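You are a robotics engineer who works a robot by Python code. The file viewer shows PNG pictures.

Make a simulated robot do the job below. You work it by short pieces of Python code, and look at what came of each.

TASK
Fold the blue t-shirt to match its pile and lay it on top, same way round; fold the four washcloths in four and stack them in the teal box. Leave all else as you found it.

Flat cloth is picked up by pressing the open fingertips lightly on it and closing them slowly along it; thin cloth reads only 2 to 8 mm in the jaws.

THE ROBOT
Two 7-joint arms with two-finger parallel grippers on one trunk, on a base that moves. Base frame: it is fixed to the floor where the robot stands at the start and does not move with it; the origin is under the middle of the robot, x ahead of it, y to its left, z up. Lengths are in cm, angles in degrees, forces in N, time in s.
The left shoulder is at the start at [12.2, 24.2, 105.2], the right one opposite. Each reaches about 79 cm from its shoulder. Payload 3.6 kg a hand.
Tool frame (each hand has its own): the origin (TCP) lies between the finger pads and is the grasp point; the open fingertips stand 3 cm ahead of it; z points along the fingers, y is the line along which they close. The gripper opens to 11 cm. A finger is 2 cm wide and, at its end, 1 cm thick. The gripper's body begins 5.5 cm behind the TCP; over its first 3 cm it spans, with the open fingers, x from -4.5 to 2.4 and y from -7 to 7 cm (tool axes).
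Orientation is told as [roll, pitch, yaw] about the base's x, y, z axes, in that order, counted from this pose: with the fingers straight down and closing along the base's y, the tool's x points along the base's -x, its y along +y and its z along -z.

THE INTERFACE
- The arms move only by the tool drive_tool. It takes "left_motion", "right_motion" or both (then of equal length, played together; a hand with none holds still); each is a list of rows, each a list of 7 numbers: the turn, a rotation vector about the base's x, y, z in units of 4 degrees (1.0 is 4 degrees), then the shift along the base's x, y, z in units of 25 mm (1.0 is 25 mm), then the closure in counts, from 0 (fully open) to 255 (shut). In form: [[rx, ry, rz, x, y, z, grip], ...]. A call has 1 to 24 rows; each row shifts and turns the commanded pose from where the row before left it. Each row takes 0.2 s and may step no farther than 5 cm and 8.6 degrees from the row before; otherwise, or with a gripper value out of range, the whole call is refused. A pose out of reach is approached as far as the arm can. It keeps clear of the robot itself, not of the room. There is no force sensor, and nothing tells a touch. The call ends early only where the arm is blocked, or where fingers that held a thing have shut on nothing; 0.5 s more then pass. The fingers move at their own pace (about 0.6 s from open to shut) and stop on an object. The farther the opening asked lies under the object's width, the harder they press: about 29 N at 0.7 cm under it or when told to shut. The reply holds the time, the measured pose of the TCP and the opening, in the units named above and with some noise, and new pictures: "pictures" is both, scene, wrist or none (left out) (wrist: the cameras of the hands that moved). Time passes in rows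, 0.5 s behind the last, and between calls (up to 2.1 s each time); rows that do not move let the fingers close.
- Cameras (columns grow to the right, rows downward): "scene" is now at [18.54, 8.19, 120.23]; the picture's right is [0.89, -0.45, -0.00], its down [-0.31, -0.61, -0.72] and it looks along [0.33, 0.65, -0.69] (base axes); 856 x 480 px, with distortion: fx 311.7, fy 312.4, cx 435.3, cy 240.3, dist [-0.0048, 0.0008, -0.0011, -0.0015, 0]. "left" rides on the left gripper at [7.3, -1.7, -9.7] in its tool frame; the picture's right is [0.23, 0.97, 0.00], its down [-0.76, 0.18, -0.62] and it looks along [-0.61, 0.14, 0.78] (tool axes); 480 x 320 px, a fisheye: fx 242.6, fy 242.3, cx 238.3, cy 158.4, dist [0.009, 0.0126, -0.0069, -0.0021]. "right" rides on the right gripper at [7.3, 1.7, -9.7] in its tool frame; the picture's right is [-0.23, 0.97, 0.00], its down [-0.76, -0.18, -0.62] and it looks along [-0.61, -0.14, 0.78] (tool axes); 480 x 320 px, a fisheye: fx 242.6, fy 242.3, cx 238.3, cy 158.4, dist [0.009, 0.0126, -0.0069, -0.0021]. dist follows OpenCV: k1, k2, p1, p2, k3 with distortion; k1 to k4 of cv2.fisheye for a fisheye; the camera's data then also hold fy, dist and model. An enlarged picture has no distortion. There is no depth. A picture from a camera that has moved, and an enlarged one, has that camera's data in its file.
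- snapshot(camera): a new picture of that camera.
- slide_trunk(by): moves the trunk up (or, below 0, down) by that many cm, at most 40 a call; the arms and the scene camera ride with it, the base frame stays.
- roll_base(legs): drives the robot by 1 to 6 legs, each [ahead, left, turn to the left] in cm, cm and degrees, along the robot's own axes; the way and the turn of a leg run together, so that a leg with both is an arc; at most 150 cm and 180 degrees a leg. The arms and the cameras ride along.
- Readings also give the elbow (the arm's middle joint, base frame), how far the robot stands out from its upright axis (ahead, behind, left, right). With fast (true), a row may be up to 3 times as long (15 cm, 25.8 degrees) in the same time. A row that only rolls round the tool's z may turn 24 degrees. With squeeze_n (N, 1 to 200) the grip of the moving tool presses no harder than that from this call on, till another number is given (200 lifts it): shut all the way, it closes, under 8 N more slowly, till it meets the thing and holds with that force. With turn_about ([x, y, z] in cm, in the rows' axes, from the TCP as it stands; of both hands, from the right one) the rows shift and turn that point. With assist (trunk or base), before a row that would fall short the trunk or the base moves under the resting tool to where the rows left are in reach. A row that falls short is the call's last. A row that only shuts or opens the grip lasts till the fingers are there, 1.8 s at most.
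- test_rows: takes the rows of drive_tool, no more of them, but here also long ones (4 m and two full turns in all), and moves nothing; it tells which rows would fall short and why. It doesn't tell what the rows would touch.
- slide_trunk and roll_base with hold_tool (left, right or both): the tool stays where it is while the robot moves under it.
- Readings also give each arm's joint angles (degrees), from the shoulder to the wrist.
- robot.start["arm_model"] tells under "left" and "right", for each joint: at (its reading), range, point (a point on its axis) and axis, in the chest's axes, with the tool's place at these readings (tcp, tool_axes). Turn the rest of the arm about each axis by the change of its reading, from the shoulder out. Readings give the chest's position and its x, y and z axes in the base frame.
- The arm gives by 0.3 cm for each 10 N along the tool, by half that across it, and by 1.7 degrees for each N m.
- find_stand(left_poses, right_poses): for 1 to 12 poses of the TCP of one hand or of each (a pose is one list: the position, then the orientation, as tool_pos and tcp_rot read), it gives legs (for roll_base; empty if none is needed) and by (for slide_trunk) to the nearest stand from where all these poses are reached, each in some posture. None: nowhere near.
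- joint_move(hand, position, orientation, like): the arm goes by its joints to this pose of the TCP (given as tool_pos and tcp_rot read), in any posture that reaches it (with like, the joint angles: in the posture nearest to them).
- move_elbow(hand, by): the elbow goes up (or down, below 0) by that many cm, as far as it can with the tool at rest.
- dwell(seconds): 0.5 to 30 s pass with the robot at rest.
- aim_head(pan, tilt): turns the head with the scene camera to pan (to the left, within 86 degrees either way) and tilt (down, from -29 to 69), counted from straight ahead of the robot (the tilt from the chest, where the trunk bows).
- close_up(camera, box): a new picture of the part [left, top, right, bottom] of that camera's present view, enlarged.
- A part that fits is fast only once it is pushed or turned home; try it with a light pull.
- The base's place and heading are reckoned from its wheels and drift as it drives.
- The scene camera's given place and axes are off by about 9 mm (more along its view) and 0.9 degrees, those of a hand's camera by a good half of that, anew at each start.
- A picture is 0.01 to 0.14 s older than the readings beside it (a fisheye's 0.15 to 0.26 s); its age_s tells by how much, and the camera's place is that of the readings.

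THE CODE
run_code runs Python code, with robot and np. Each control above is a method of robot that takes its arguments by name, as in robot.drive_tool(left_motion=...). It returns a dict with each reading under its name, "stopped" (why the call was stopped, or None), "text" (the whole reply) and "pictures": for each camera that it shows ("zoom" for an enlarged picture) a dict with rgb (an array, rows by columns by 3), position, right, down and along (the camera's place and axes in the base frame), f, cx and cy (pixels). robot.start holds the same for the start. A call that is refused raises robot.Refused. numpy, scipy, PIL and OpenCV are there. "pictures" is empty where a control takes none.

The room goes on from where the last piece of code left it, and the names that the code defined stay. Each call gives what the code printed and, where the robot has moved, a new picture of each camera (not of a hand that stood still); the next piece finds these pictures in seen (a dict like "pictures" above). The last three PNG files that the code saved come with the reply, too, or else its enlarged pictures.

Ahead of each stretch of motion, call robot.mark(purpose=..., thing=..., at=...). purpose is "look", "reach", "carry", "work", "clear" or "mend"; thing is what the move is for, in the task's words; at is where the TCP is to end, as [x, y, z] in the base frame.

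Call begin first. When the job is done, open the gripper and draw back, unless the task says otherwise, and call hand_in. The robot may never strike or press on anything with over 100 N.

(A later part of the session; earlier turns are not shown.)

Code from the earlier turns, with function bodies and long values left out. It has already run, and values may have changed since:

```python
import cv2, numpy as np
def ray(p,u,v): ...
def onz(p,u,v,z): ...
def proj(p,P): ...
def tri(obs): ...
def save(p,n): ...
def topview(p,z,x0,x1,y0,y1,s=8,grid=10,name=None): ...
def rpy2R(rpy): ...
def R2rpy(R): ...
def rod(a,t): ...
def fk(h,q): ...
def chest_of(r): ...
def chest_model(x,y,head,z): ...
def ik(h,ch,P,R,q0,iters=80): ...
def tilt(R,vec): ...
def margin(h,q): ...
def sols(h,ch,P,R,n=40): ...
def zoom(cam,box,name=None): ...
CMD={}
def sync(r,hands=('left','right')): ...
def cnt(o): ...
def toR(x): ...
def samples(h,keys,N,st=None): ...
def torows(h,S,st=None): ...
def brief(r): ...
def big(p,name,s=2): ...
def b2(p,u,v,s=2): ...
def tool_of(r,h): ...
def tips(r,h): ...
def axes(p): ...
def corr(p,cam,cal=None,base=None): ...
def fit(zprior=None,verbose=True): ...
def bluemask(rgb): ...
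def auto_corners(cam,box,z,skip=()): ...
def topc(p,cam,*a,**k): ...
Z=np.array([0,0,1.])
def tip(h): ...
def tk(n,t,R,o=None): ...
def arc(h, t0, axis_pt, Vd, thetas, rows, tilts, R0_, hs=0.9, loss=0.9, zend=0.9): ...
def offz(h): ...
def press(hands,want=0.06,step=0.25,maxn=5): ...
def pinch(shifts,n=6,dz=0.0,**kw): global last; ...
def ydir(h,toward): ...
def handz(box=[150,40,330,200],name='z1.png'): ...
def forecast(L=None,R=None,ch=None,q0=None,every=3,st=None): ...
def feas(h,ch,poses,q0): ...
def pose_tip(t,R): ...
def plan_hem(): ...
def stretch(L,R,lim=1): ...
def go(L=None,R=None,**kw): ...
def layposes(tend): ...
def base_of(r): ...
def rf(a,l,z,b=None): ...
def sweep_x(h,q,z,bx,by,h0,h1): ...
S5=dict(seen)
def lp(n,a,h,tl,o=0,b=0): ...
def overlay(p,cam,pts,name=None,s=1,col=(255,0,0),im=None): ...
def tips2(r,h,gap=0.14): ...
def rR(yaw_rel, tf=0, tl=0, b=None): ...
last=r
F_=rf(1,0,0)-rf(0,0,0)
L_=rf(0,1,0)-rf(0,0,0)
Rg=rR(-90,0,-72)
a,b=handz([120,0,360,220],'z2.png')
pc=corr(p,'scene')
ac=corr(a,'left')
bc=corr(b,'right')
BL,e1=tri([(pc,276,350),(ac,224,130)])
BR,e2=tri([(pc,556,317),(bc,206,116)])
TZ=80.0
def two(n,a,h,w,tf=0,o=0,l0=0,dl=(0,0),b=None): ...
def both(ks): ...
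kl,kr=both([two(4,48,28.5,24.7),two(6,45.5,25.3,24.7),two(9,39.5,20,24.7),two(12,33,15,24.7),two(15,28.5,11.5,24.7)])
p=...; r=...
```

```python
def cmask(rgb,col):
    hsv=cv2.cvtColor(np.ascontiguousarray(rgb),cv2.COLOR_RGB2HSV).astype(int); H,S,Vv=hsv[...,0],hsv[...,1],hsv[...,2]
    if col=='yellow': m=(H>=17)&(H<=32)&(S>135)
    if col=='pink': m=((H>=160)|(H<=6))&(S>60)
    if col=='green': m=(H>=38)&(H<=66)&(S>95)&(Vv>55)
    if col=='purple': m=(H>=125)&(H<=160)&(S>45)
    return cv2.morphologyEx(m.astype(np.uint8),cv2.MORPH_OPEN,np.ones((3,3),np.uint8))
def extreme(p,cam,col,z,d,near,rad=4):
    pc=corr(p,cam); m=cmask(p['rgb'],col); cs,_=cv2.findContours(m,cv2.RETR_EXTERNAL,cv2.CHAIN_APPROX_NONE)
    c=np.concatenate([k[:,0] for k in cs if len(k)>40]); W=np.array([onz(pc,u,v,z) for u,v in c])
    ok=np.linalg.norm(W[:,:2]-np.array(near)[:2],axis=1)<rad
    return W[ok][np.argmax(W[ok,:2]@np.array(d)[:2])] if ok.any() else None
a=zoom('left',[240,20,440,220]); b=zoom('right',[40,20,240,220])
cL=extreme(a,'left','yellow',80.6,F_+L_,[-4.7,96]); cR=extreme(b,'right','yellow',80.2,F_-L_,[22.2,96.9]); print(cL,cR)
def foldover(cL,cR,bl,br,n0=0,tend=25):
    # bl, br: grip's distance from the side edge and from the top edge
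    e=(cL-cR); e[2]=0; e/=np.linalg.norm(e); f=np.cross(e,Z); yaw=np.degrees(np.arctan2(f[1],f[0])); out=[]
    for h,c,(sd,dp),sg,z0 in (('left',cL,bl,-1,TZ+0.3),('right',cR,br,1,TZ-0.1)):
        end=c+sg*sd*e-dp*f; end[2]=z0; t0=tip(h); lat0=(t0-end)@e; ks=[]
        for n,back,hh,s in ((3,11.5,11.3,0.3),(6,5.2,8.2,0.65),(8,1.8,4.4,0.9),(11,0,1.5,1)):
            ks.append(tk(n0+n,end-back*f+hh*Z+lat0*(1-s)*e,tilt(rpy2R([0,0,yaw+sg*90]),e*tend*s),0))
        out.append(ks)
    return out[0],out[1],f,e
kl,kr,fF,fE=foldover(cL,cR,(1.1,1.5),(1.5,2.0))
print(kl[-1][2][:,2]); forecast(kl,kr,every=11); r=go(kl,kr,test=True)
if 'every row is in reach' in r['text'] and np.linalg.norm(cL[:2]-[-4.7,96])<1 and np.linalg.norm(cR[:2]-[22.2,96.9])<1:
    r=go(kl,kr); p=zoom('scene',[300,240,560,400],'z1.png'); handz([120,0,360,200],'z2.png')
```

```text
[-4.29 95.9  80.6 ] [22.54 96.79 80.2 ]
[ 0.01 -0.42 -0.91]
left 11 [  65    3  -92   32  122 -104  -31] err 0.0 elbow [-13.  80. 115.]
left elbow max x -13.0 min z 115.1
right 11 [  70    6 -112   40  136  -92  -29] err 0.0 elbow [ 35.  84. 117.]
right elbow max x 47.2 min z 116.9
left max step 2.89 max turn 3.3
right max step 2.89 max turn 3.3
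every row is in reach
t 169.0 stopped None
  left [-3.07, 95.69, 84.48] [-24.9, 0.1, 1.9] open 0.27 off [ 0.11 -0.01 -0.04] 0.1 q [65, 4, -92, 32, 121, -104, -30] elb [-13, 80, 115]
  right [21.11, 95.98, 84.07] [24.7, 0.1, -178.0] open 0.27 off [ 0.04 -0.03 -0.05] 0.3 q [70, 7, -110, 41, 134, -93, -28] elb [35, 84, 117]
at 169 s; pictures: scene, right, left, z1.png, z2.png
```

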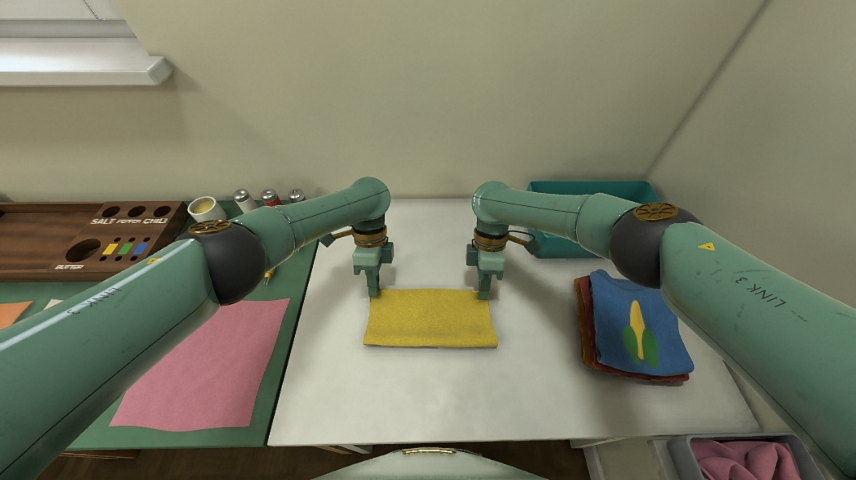

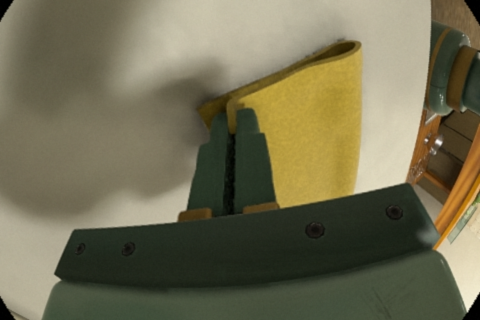

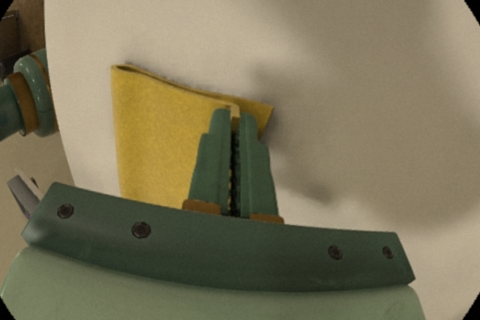

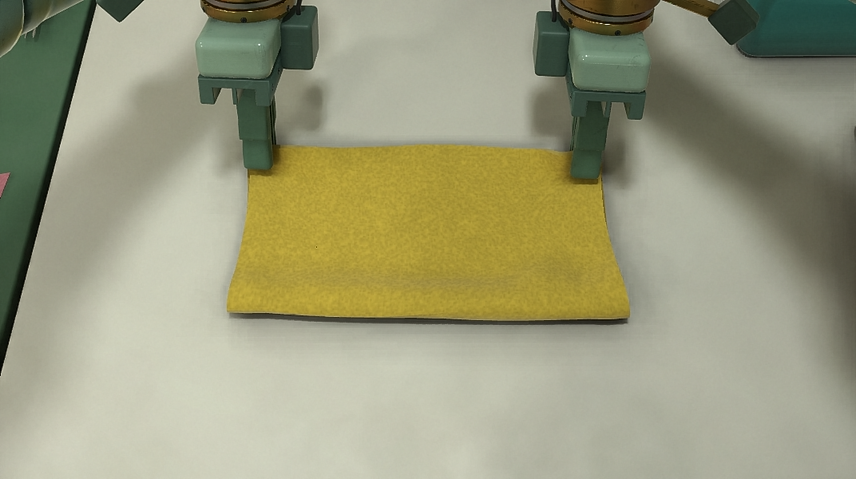

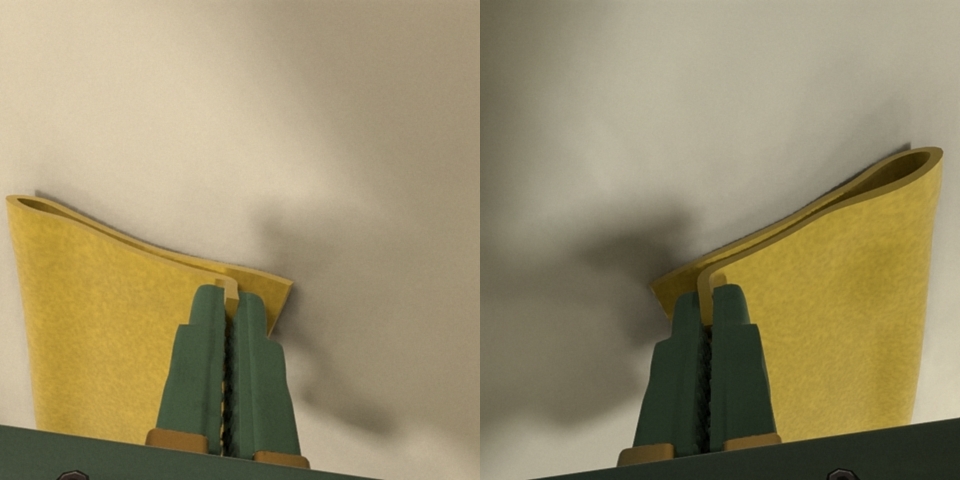

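```python
def release_fold(f,e,mid,yaw):
    tl_,tr_=tip('left'),tip('right'); RL1,RR1=CMD['left']['R'],CMD['right']['R']
    kl=[tk(2,tl_+0.3*f+0.3*Z,RL1,2.2),tk(5,tl_+1.0*f+3.0*e+1.0*Z,tilt(RL1,-e*8),2.8),tk(8,tl_-1*f+3*e+7*Z,rpy2R([0,0,yaw-72]),4.0),tk(17,mid+6*Z,rpy2R([0,0,yaw]),5.5)]
    kr=[tk(2,tr_+0.3*f+0.3*Z,RR1,2.2),tk(5,tr_+1.0*f-3.0*e+1.0*Z,tilt(RR1,-e*8),2.8),tk(8,tr_-1*f-4*e+7*Z,rR(80),3.0),tk(17,rf(36,-15,99),rR(45),3.0)]
    return kl,kr
mid=(cL+cR)/2-6.5*fF; mid[2]=80.6; yawS=np.degrees(np.arctan2(fF[1],fF[0])); print(mid,yawS)
robot.mark(purpose='reach',thing='yellow washcloth, middle of the strip',at=(mid+3*Z).tolist())
kl,kr=release_fold(fF,fE,mid,yawS); forecast(kl,kr,every=17); r=go(kl,kr,test=True)
if 'every row is in reach' in r['text']:
    r=go(kl,kr); p=zoom('scene',[300,240,560,400],'z1.png'); a=zoom('left',[20,0,460,230],'z2.png'); 
    A=topc(p,'scene',80.8,-10,28,76,104,s=14,grid=2); B_=topc(a,'left',81.0,-10,28,76,104,s=14,grid=2); save(np.hstack([A,B_]),'t1.png')
```

```text
[ 9.34 89.85 80.6 ] 91.91156793761222
left 17 [  73    9 -104   85   95  -86  104] err 0.0 elbow [-16.  81. 118.]
left elbow max x -12.6 min z 115.1
right 17 [ 107   34 -124  121  106  -73   60] err 0.0 elbow [ 49.  84. 135.]
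right elbow max x 49.5 min z 116.7
left max step 2.73 max turn 8.3
right max step 2.55 max turn 6.0
every row is in reach
t 173.4 stopped None
  left [9.46, 89.82, 89.54] [0.2, -0.2, 91.7] open 5.47 off [ 0.12 -0.03 -0.06] 0.4 q [72, 9, -102, 85, 94, -87, 104] elb [-16, 81, 118]
  right [24.25, 86.83, 102.01] [-0.1, 0.1, 138.8] open 2.98 off [ 0.02 -0.05  0.01] 0.1 q [107, 33, -124, 121, 106, -72, 60] elb [49, 84, 135]
at 173 s; pictures: scene, right, left, z1.png, z2.png, t1.png
```

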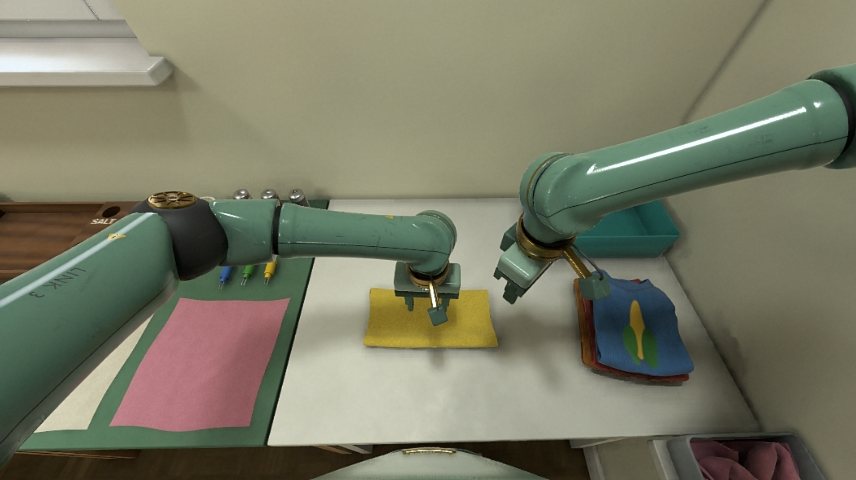

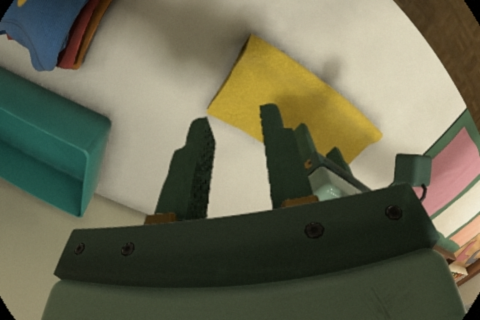

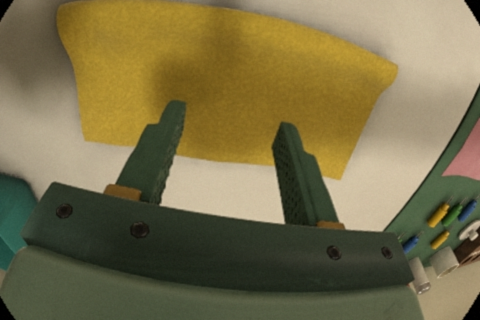

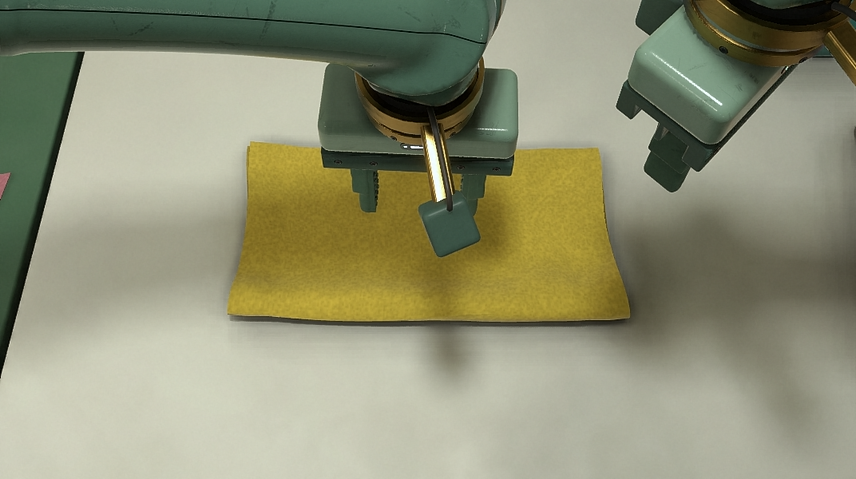

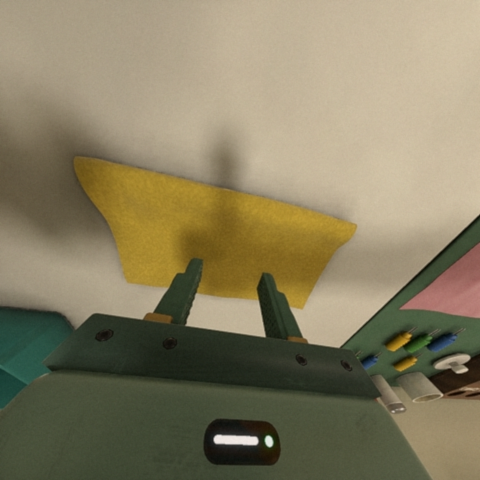

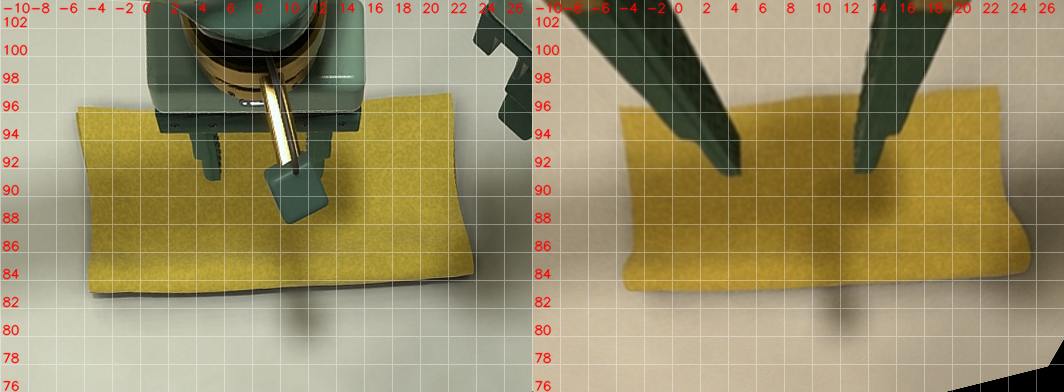

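```python
g=np.array([10.0,90.2,80.75])
r=go([tk(5,g,[0,0,92.2],5.5)]); press(('left',),want=0.1)
a=zoom('left',[10,0,470,230]); topc(a,'left',80.9,-10,30,76,104,s=20,grid=2,name='t1.png'); print(tip('left'))
```

```text
t 174.9 stopped None
  left [10.07, 90.16, 83.94] [0.1, -0.2, 92.1] open 5.46 off [ 0.07 -0.04  0.19] 0.2 q [65, 6, -103, 73, 88, -81, 98] elb [-14, 79, 115]
  right [24.23, 86.81, 102.02] [-0.1, 0.1, 138.9] open 2.98 off [-0.   -0.07  0.02] 0.2 q [107, 33, -124, 121, 106, -72, 60] elb [49, 84, 135]
[10.   90.2  80.75]
at 175 s; pictures: scene, left, t1.png
```

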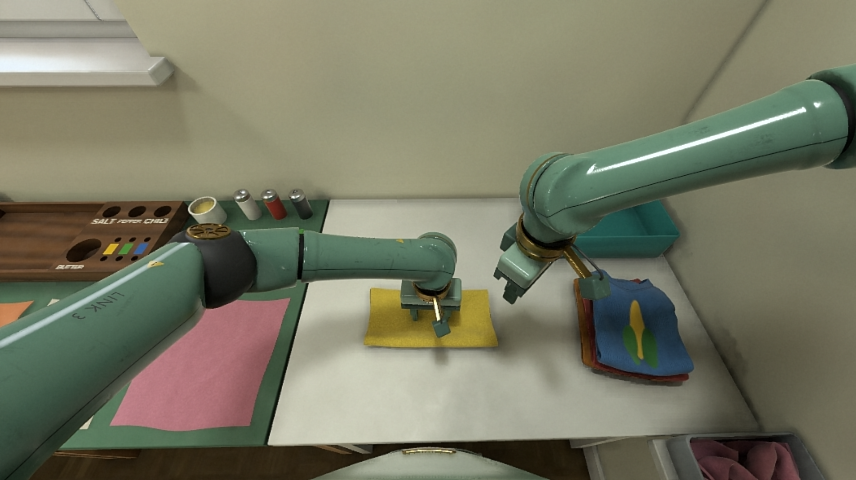

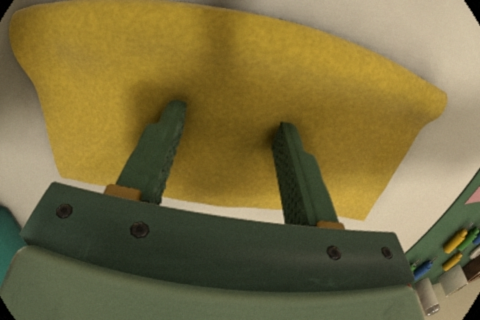

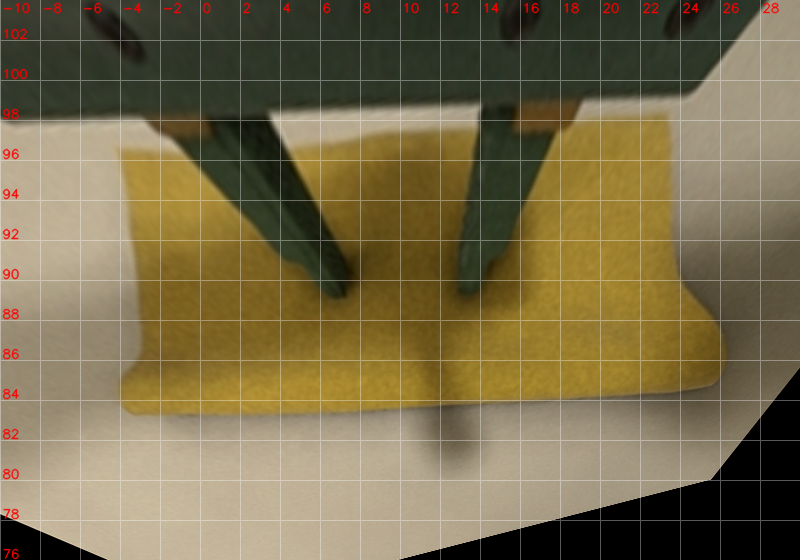

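```python
r=pinch({'left':np.zeros(3)},n=7)
zoom('left',[60,0,420,200],'z1.png')
robot.mark(purpose='work',thing='yellow washcloth, fold in four by lifting it at the middle',at=[10,90,100])
if r['left_opening']>0.3:
    r=go([tk(8,tip('left')+16.5*Z,CMD['left']['R'],0)])
    zoom('left',[100,0,380,200],'z2.png'); zoom('right',[230,20,430,220],'z3.png')
```

```text
t 177.5 stopped None
  left [10.21, 90.2, 83.98] [-0.2, 0.0, 92.1] open 1.02 off [0.21 0.   0.23] 0.2 q [65, 5, -103, 73, 88, -81, 97] elb [-14, 80, 115]
  right [24.26, 86.8, 102.02] [-0.1, 0.1, 138.9] open 2.98 off [ 0.03 -0.08  0.02] 0.2 q [107, 33, -124, 121, 106, -72, 60] elb [49, 84, 135]
t 179.4 stopped None
  left [10.09, 90.21, 100.21] [-0.2, 0.1, 92.2] open 1.0 off [ 0.09  0.01 -0.04] 0.2 q [85, 11, -100, 94, 109, -95, 112] elb [-17, 83, 125]
  right [24.25, 86.85, 102.0] [0.0, 0.1, 138.9] open 2.98 off [ 0.02 -0.03  0.  ] 0.1 q [107, 33, -124, 121, 106, -72, 60] elb [49, 84, 135]
at 180 s; pictures: scene, left, z1.png, z2.png, z3.png
```

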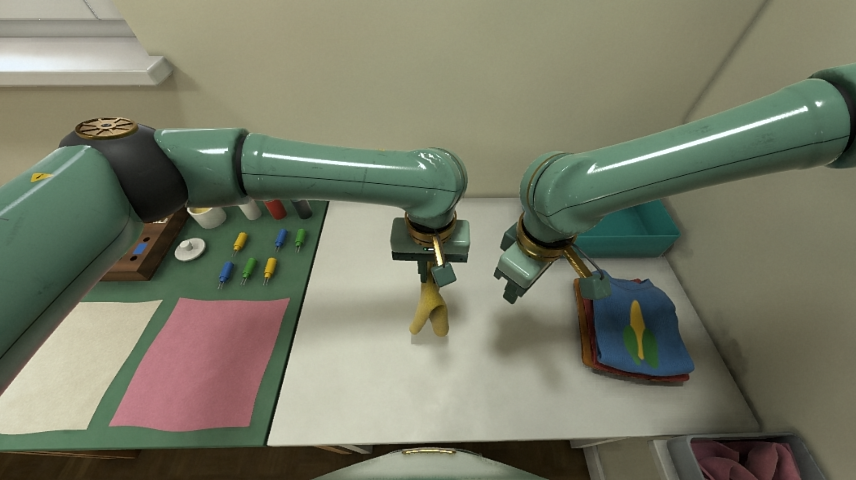

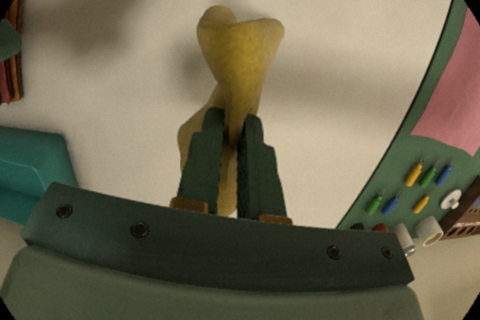

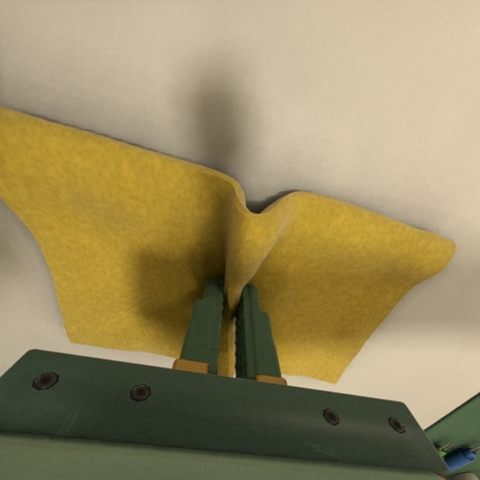

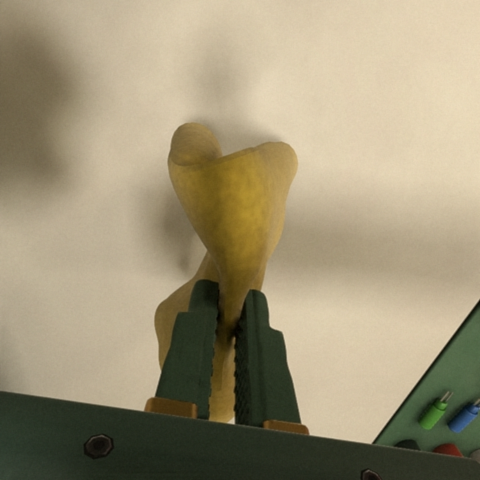

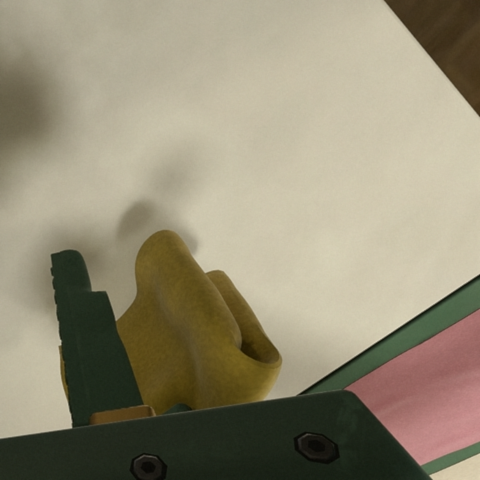

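```python
p=zoom('scene',[370,250,500,360],'z1.png')
pc=corr(S5['scene'],'scene')
p2=zoom('scene',[510,165,700,275],'z2.png'); p2c=corr(p2,'scene')
topview(p2c,89.2,28,72,100,132,s=16,grid=2,name='t1.png');
```

```text
at 182 s; pictures: z1.png, z2.png, t1.png
```

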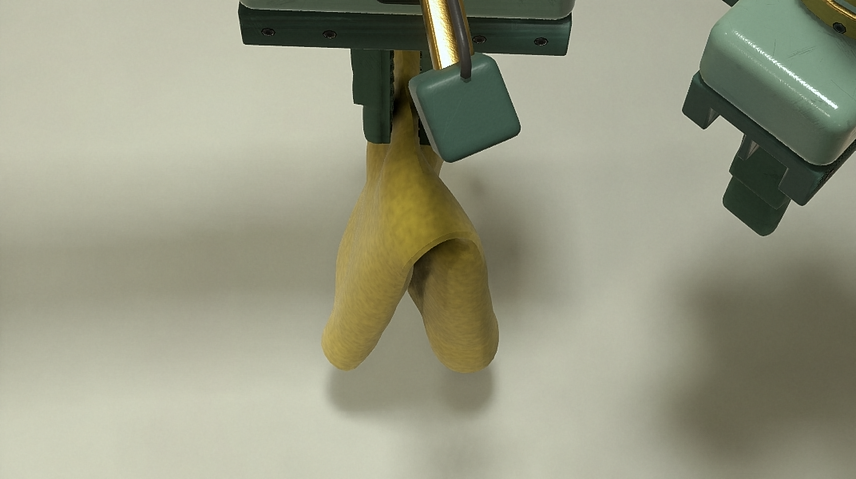

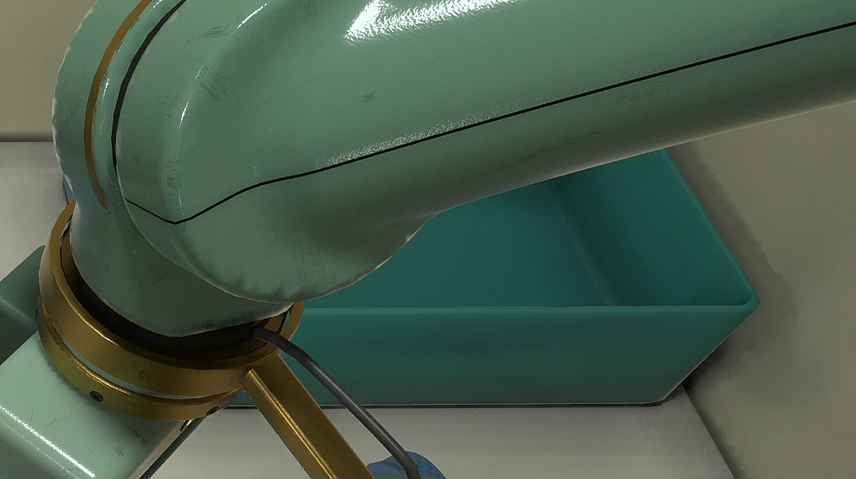

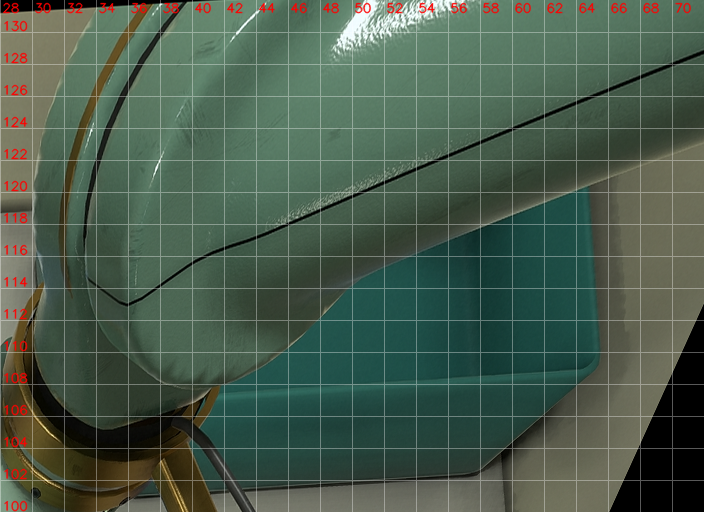

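```python
robot.mark(purpose='carry',thing='folded yellow washcloth to the teal box',at=[49,117,85])
kl=[tk(10,rf(46,22,114),rR(15),0)]; kr=[(10,rf(32,-3,110),rR(20),3.0)]
q=forecast(kl,kr,every=10); r=go(kl,kr,test=True); b0=base_of(last); print('sweep',sweep_x('right',q['right'],130.3,b0[0],b0[1],20,94))
ch=chest_model(b0[0],b0[1],23,120.3)
Rb=lambda t,yaw=94: tilt(rpy2R([0,0,yaw]),-np.array([-np.sin(np.radians(yaw-90)),np.cos(np.radians(yaw-90)),0])*t)
print(Rb(30)[:,2], feas('left',ch,[pose_tip([50,110,104],Rb(20)),pose_tip([56,117.5,100],Rb(35)),pose_tip([57,117.5,92],Rb(35)),pose_tip([48.7,117,82],Rb(28)),pose_tip([46.5,117,86],Rb(10))],[95,10,-92,70,110,-100,100]))
if 'every row is in reach' in r['text']:
    r=go(kl,kr)
    r=robot.roll_base(legs=[[0,0,-67.5]]); r=robot.slide_trunk(by=-10); last=r; sync(r); brief(r); print(r['robot x, y, heading'],r['chest position'])
```

```text
left 10 [ 106   46  -96  102  135 -111  106] err 0.0 elbow [-34.  74. 135.]
left elbow max x -18.0 min z 125.3
right 10 [ 119   12 -117  119  124  -71   97] err 0.0 elbow [ 38.  84. 142.]
right elbow max x 49.1 min z 135.1
left max step 4.3 max turn 2.1
right max step 2.22 max turn 3.1
every row is in reach
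sweep 61.47458725078672
[ 0.5   0.03 -0.87] (np.float64(0.02655047200813336), np.float64(46.90073553940388), np.float64(18.524708588322408))
t 184.4 stopped None
  left [-13.25, 94.39, 117.01] [0.0, -0.1, 108.5] open 1.0 off [ 0.1  -0.02  0.01] 0.3 q [106, 46, -96, 102, 135, -111, 106] elb [-34, 74, 135]
  right [12.55, 82.08, 110.02] [0.1, -0.1, 113.8] open 2.98 off [ 0.03 -0.02  0.02] 0.1 q [119, 12, -117, 120, 124, -71, 97] elb [38, 84, 143]
t 189.4 stopped None
  left [44.24, 89.87, 107.15] [-0.1, -0.1, 40.4] open 0.97 off [0. 0. 0.] 0.0 q [116, 48, -103, 108, 136, -106, 107] elb [18, 103, 127]
  right [42.34, 61.38, 100.02] [0.1, -0.3, 45.5] open 2.98 off [0. 0. 0.] 0.0 q [128, 9, -119, 124, 123, -65, 100] elb [55, 40, 135]
[11.99, 49.59, 25.7] [16.5, 51.83, 120.35]
at 189 s; pictures: scene, right, left
```

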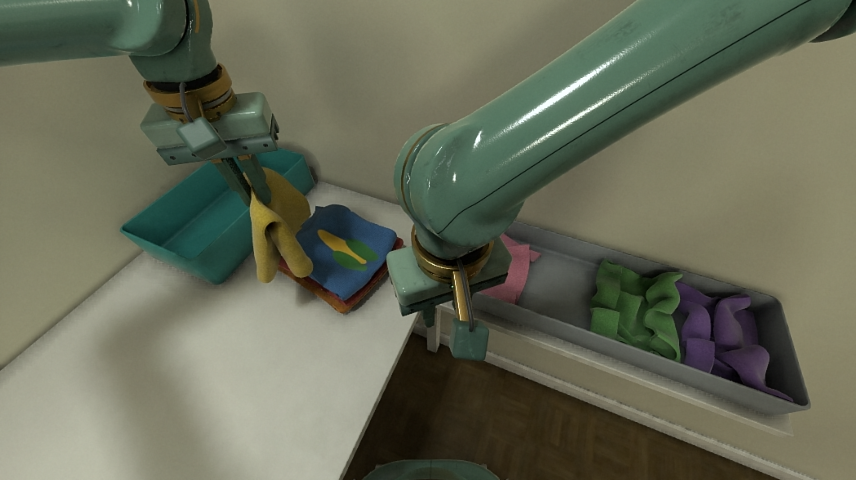

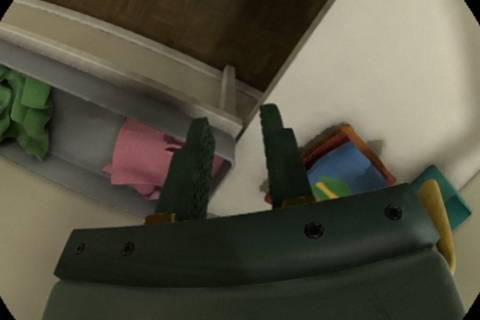

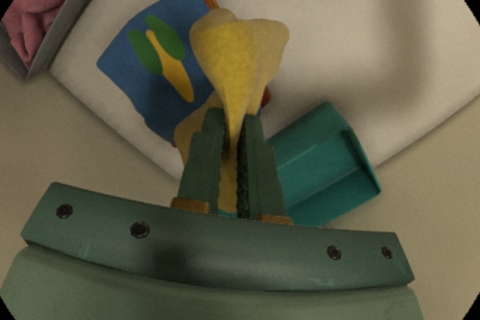

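```python
p=zoom('scene',[110,135,330,295],'z1.png'); a=zoom('left',[240,80,410,240]); big(a,'z2.png'); pc=corr(p,'scene'); ac=corr(a,'left')
A=topview(pc,89.0,28,72,100,132,s=12,grid=2); B_=topview(ac,89.0,28,72,100,132,s=12,grid=2); save(np.hstack([A,B_]),'t1.png')
```

```text
at 190 s; pictures: z1.png, z2.png, t1.png
```

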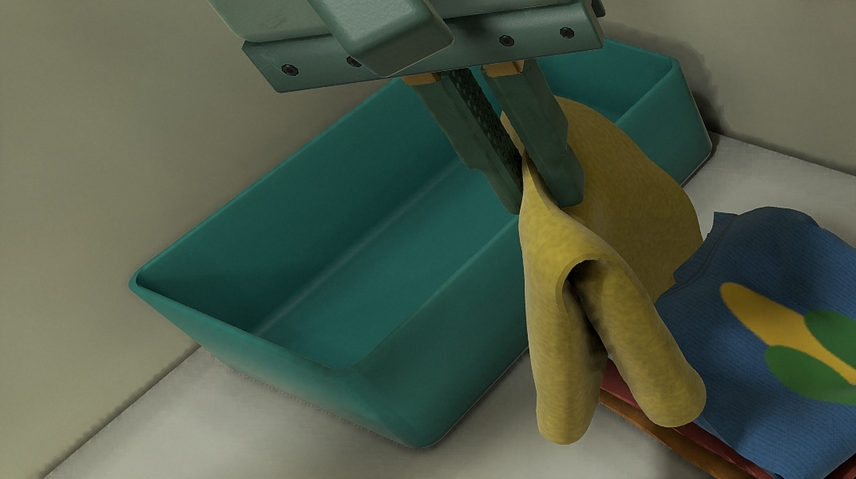

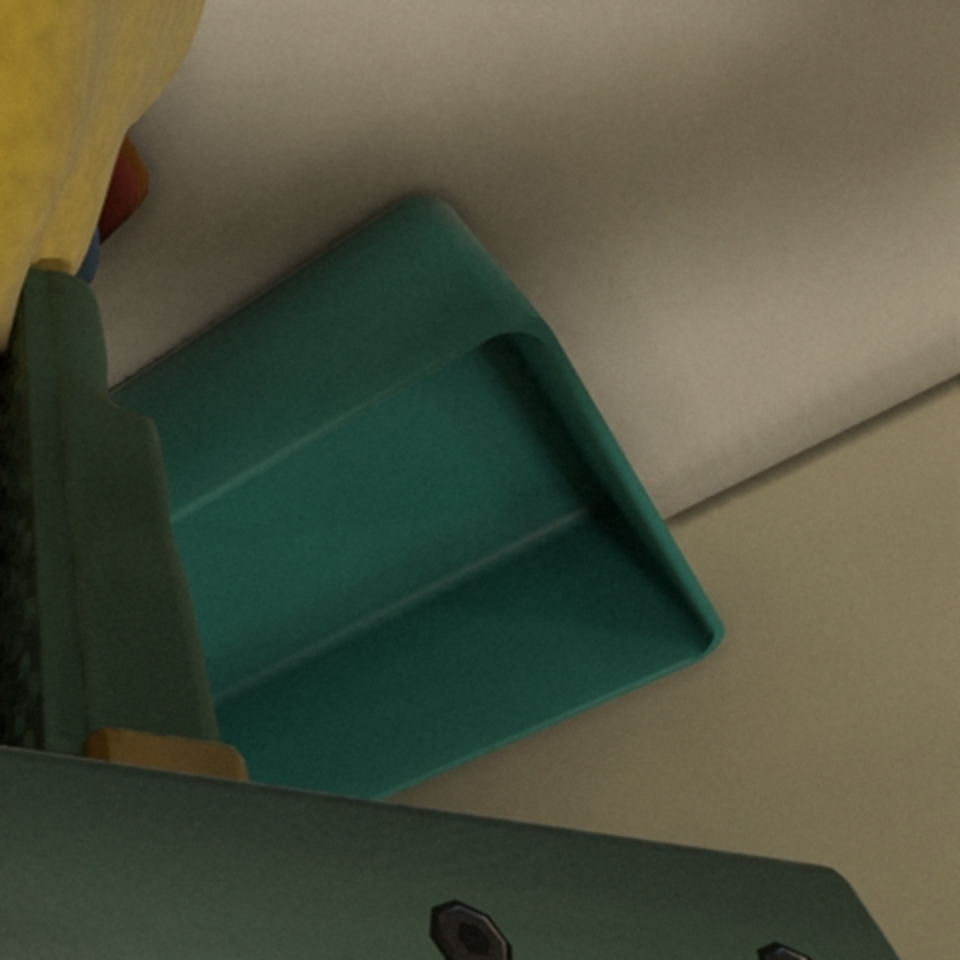

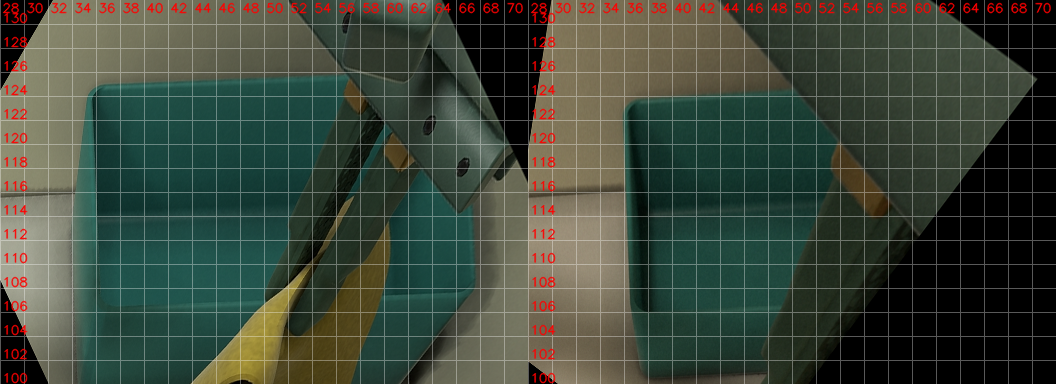

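```python
BX=np.array([52.0,116.8,80.4]); ba=np.radians(3.0); BU=np.array([np.cos(ba),np.sin(ba),0]); BV=np.array([-np.sin(ba),np.cos(ba),0])
def bp(n,u,h,t,o=0,v=0): return tk(n,BX+u*BU+v*BV+h*Z,Rb(t,90+np.degrees(ba)),o)
kl=[tk(6,[49,105,105],tilt(rpy2R([0,0,70]),[0,-14,0]),0),bp(12,5,21.5,35)]
kr=[tk(12,[55.5,54,91],[0,0,3],3.6)]
q=forecast(kl,kr,every=12); r=go(kl,kr,test=True)
if 'every row is in reach' in r['text']:
    r=go(kl,kr); p=zoom('scene',[130,70,370,290],'z1.png'); a=zoom('left',[40,0,440,240],'z2.png'); topc(a,'left',88.5,32,72,100,132,s=16,grid=2,name='t1.png')
```

```text
left 12 [ 98  51 -91  57 120 -66  88] err 0.0 elbow [ 18. 104. 120.]
left elbow max x 18.3 min z 120.2
right 12 [ 125   25 -138  117  115  -57  116] err 0.0 elbow [ 58.  32. 132.]
right elbow max x 57.8 min z 131.5
left max step 3.45 max turn 6.3
right max step 2.01 max turn 4.4
every row is in reach
t 194.0 stopped None
  left [55.33, 116.92, 104.23] [-34.9, 0.2, 93.0] open 0.92 off [ 0.06 -0.05 -0.13] 0.2 q [99, 51, -93, 57, 121, -65, 88] elb [18, 104, 120]
  right [55.55, 53.99, 93.92] [0.1, 0.3, 3.3] open 3.59 off [ 0.05 -0.01 -0.08] 0.4 q [118, 31, -128, 118, 113, -68, 120] elb [59, 29, 128]
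at 194 s; pictures: scene, right, left, z1.png, z2.png, t1.png
```

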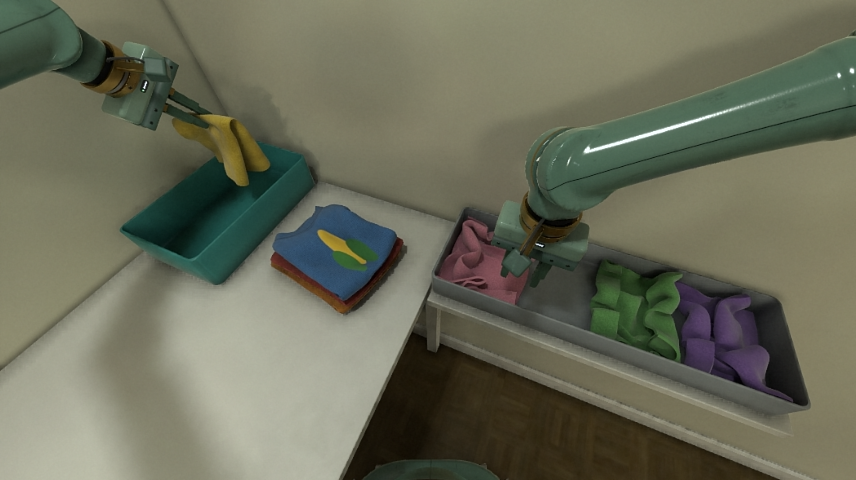

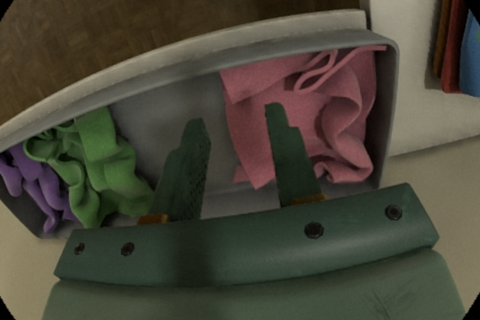

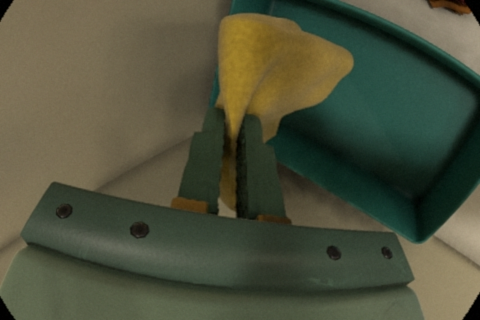

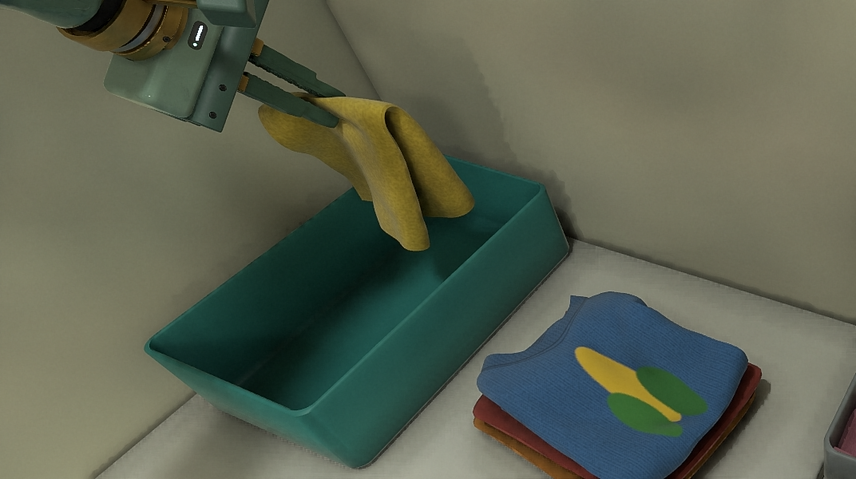

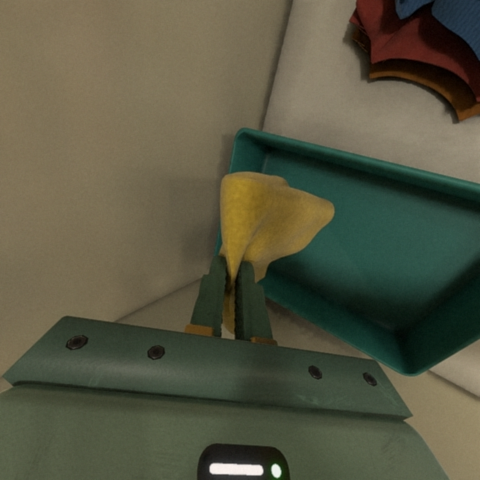

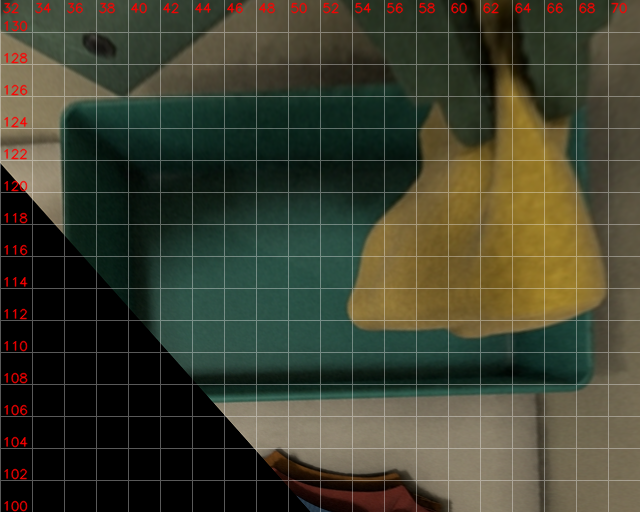

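```python
kl=[bp(4,7.5,13.5,35),bp(6,5.5,10.5,35),bp(8,2,7,33),bp(10,-1,3.8,30),bp(13,-3,1.9,28)]
q=forecast(kl,None,every=13); r=go(kl,None,test=True)
if 'every row is in reach' in r['text']:
    r=go(kl,None); p=zoom('scene',[130,120,340,290],'z1.png'); a=zoom('left',[40,0,440,240],'z2.png')
```

```text
left 13 [ 79  55 -96  60 116 -47  77] err 0.0 elbow [ 15. 104. 113.]
left elbow max x 22.2 min z 113.3
left max step 2.78 max turn 1.5
every row is in reach
t 197.2 stopped None
  left [47.75, 116.43, 85.09] [-28.7, -0.1, 92.9] open 0.94 off [ 0.15 -0.14  0.14] 0.7 q [78, 55, -95, 60, 115, -46, 77] elb [15, 104, 113]
  right [55.53, 53.95, 93.93] [0.2, 0.3, 3.3] open 3.59 off [ 0.03 -0.05 -0.07] 0.5 q [118, 31, -128, 118, 113, -68, 120] elb [59, 29, 128]
at 198 s; pictures: scene, left, z1.png, z2.png
```

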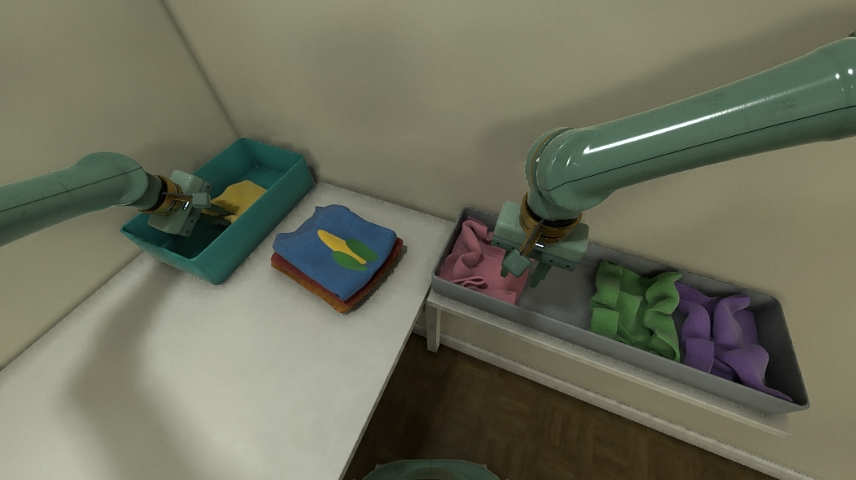

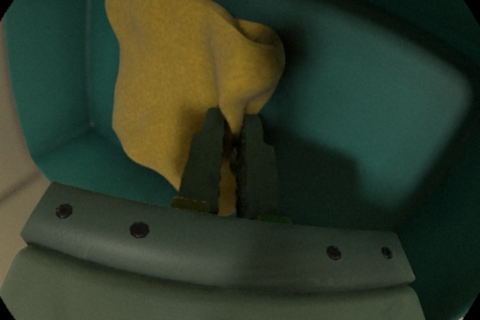

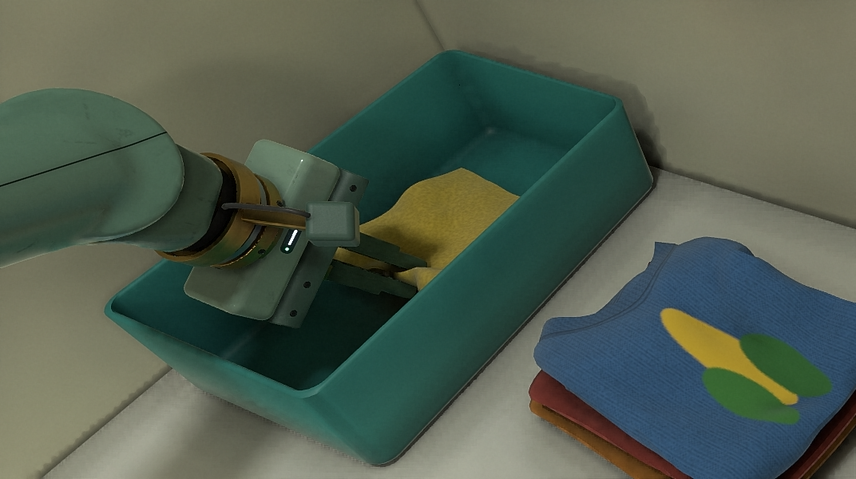

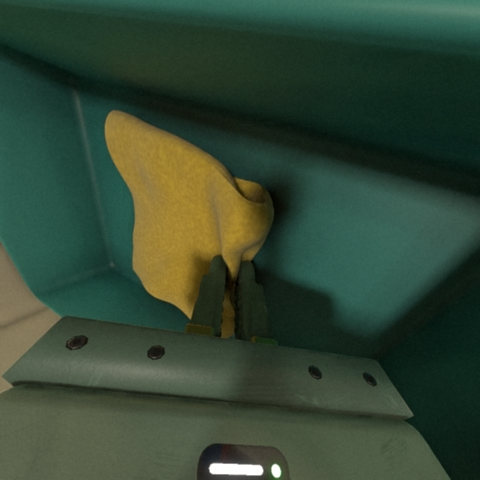

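```python
robot.mark(purpose='clear',thing='yellow washcloth in the teal box',at=[47,113,100])
kl=[bp(2,-3.1,2.9,25,3.4),bp(5,-5.3,3.6,12,3.4),bp(11,-4,17,8,3.4,-2)]
r=go(kl,None); p=zoom('scene',[130,120,340,290],'z1.png'); a=zoom('left',[90,0,390,220],'z2.png'); topc(a,'left',82,36,68,104,128,s=20,grid=2,name='t1.png');
```

```text
t 200.2 stopped None
  left [47.82, 114.49, 100.21] [-7.9, -0.1, 93.3] open 3.43 off [ 0.13 -0.08 -0.16] 0.3 q [102, 50, -101, 62, 125, -92, 105] elb [18, 104, 121]
  right [55.53, 53.99, 93.92] [0.1, 0.3, 3.3] open 3.59 off [ 0.03 -0.01 -0.08] 0.4 q [118, 31, -128, 118, 113, -68, 120] elb [59, 29, 128]
at 200 s; pictures: scene, left, z1.png, z2.png, t1.png
```

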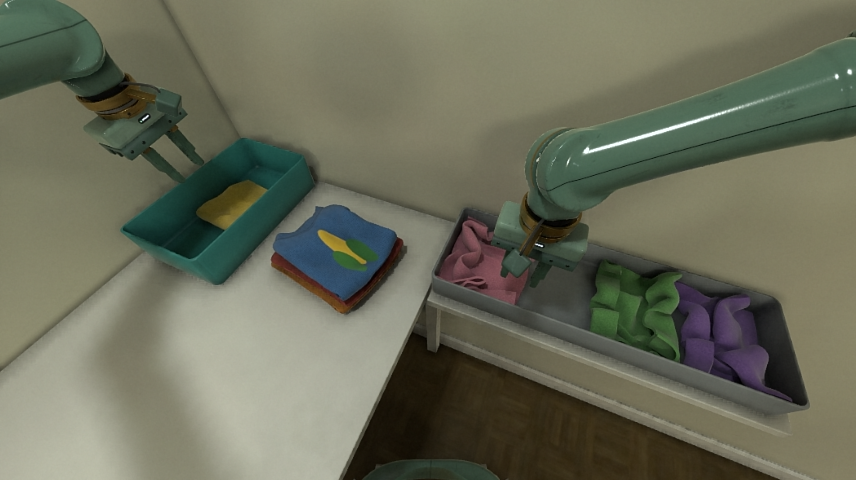

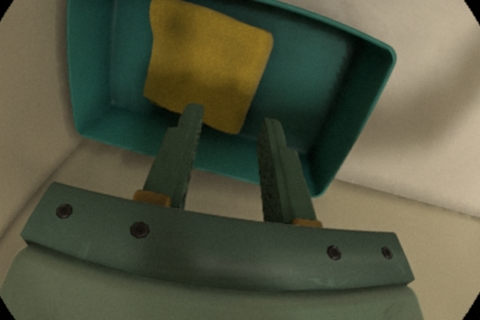

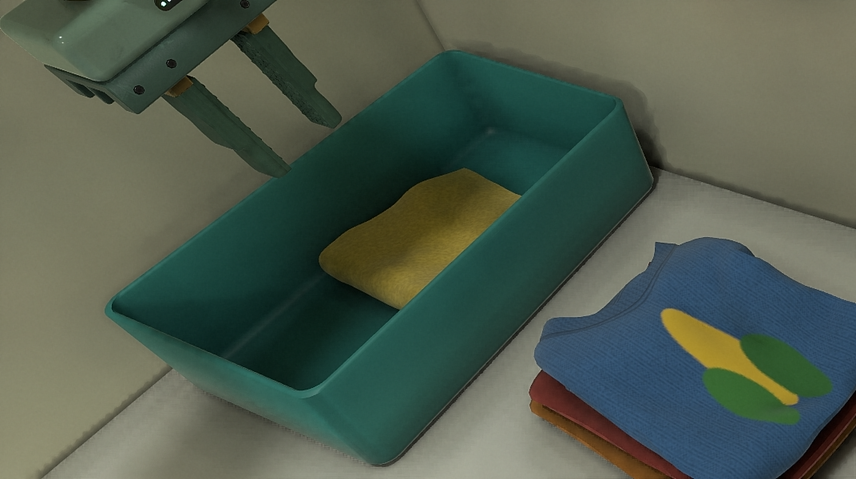

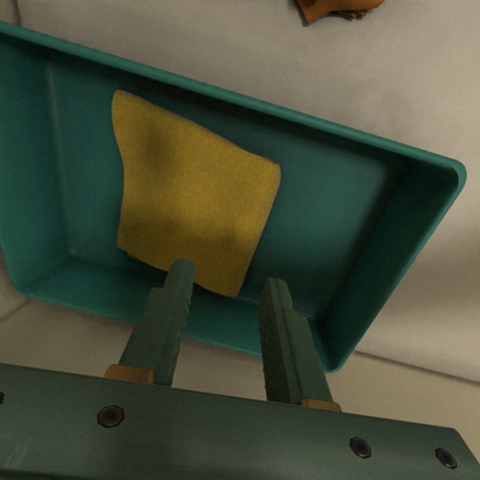

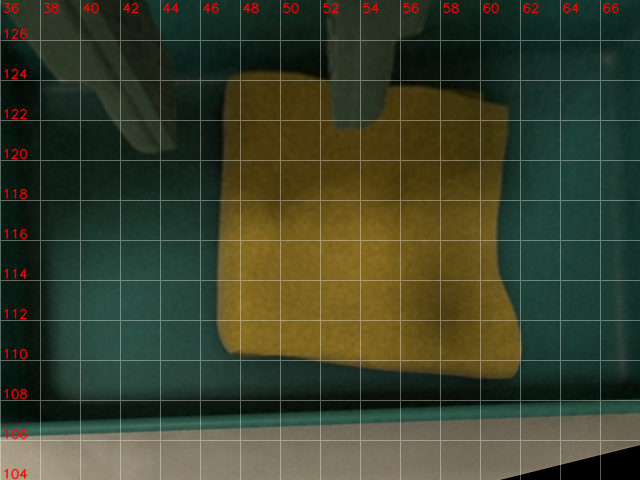

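```python
p=zoom('scene',[190,172,280,235]); a=zoom('left',[135,0,285,140])
def enh(p,s=1,g=0.7):
    im=p['rgb'].astype(float)/255; im=np.clip(im/np.percentile(im,99.5),0,1)**g
    return cv2.resize((im*255).astype(np.uint8),None,fx=s,fy=s,interpolation=cv2.INTER_CUBIC)
save(enh(p),'z1.png'); save(enh(a,2),'z2.png')
```

```text
at 200 s; pictures: z1.png, z2.png
```

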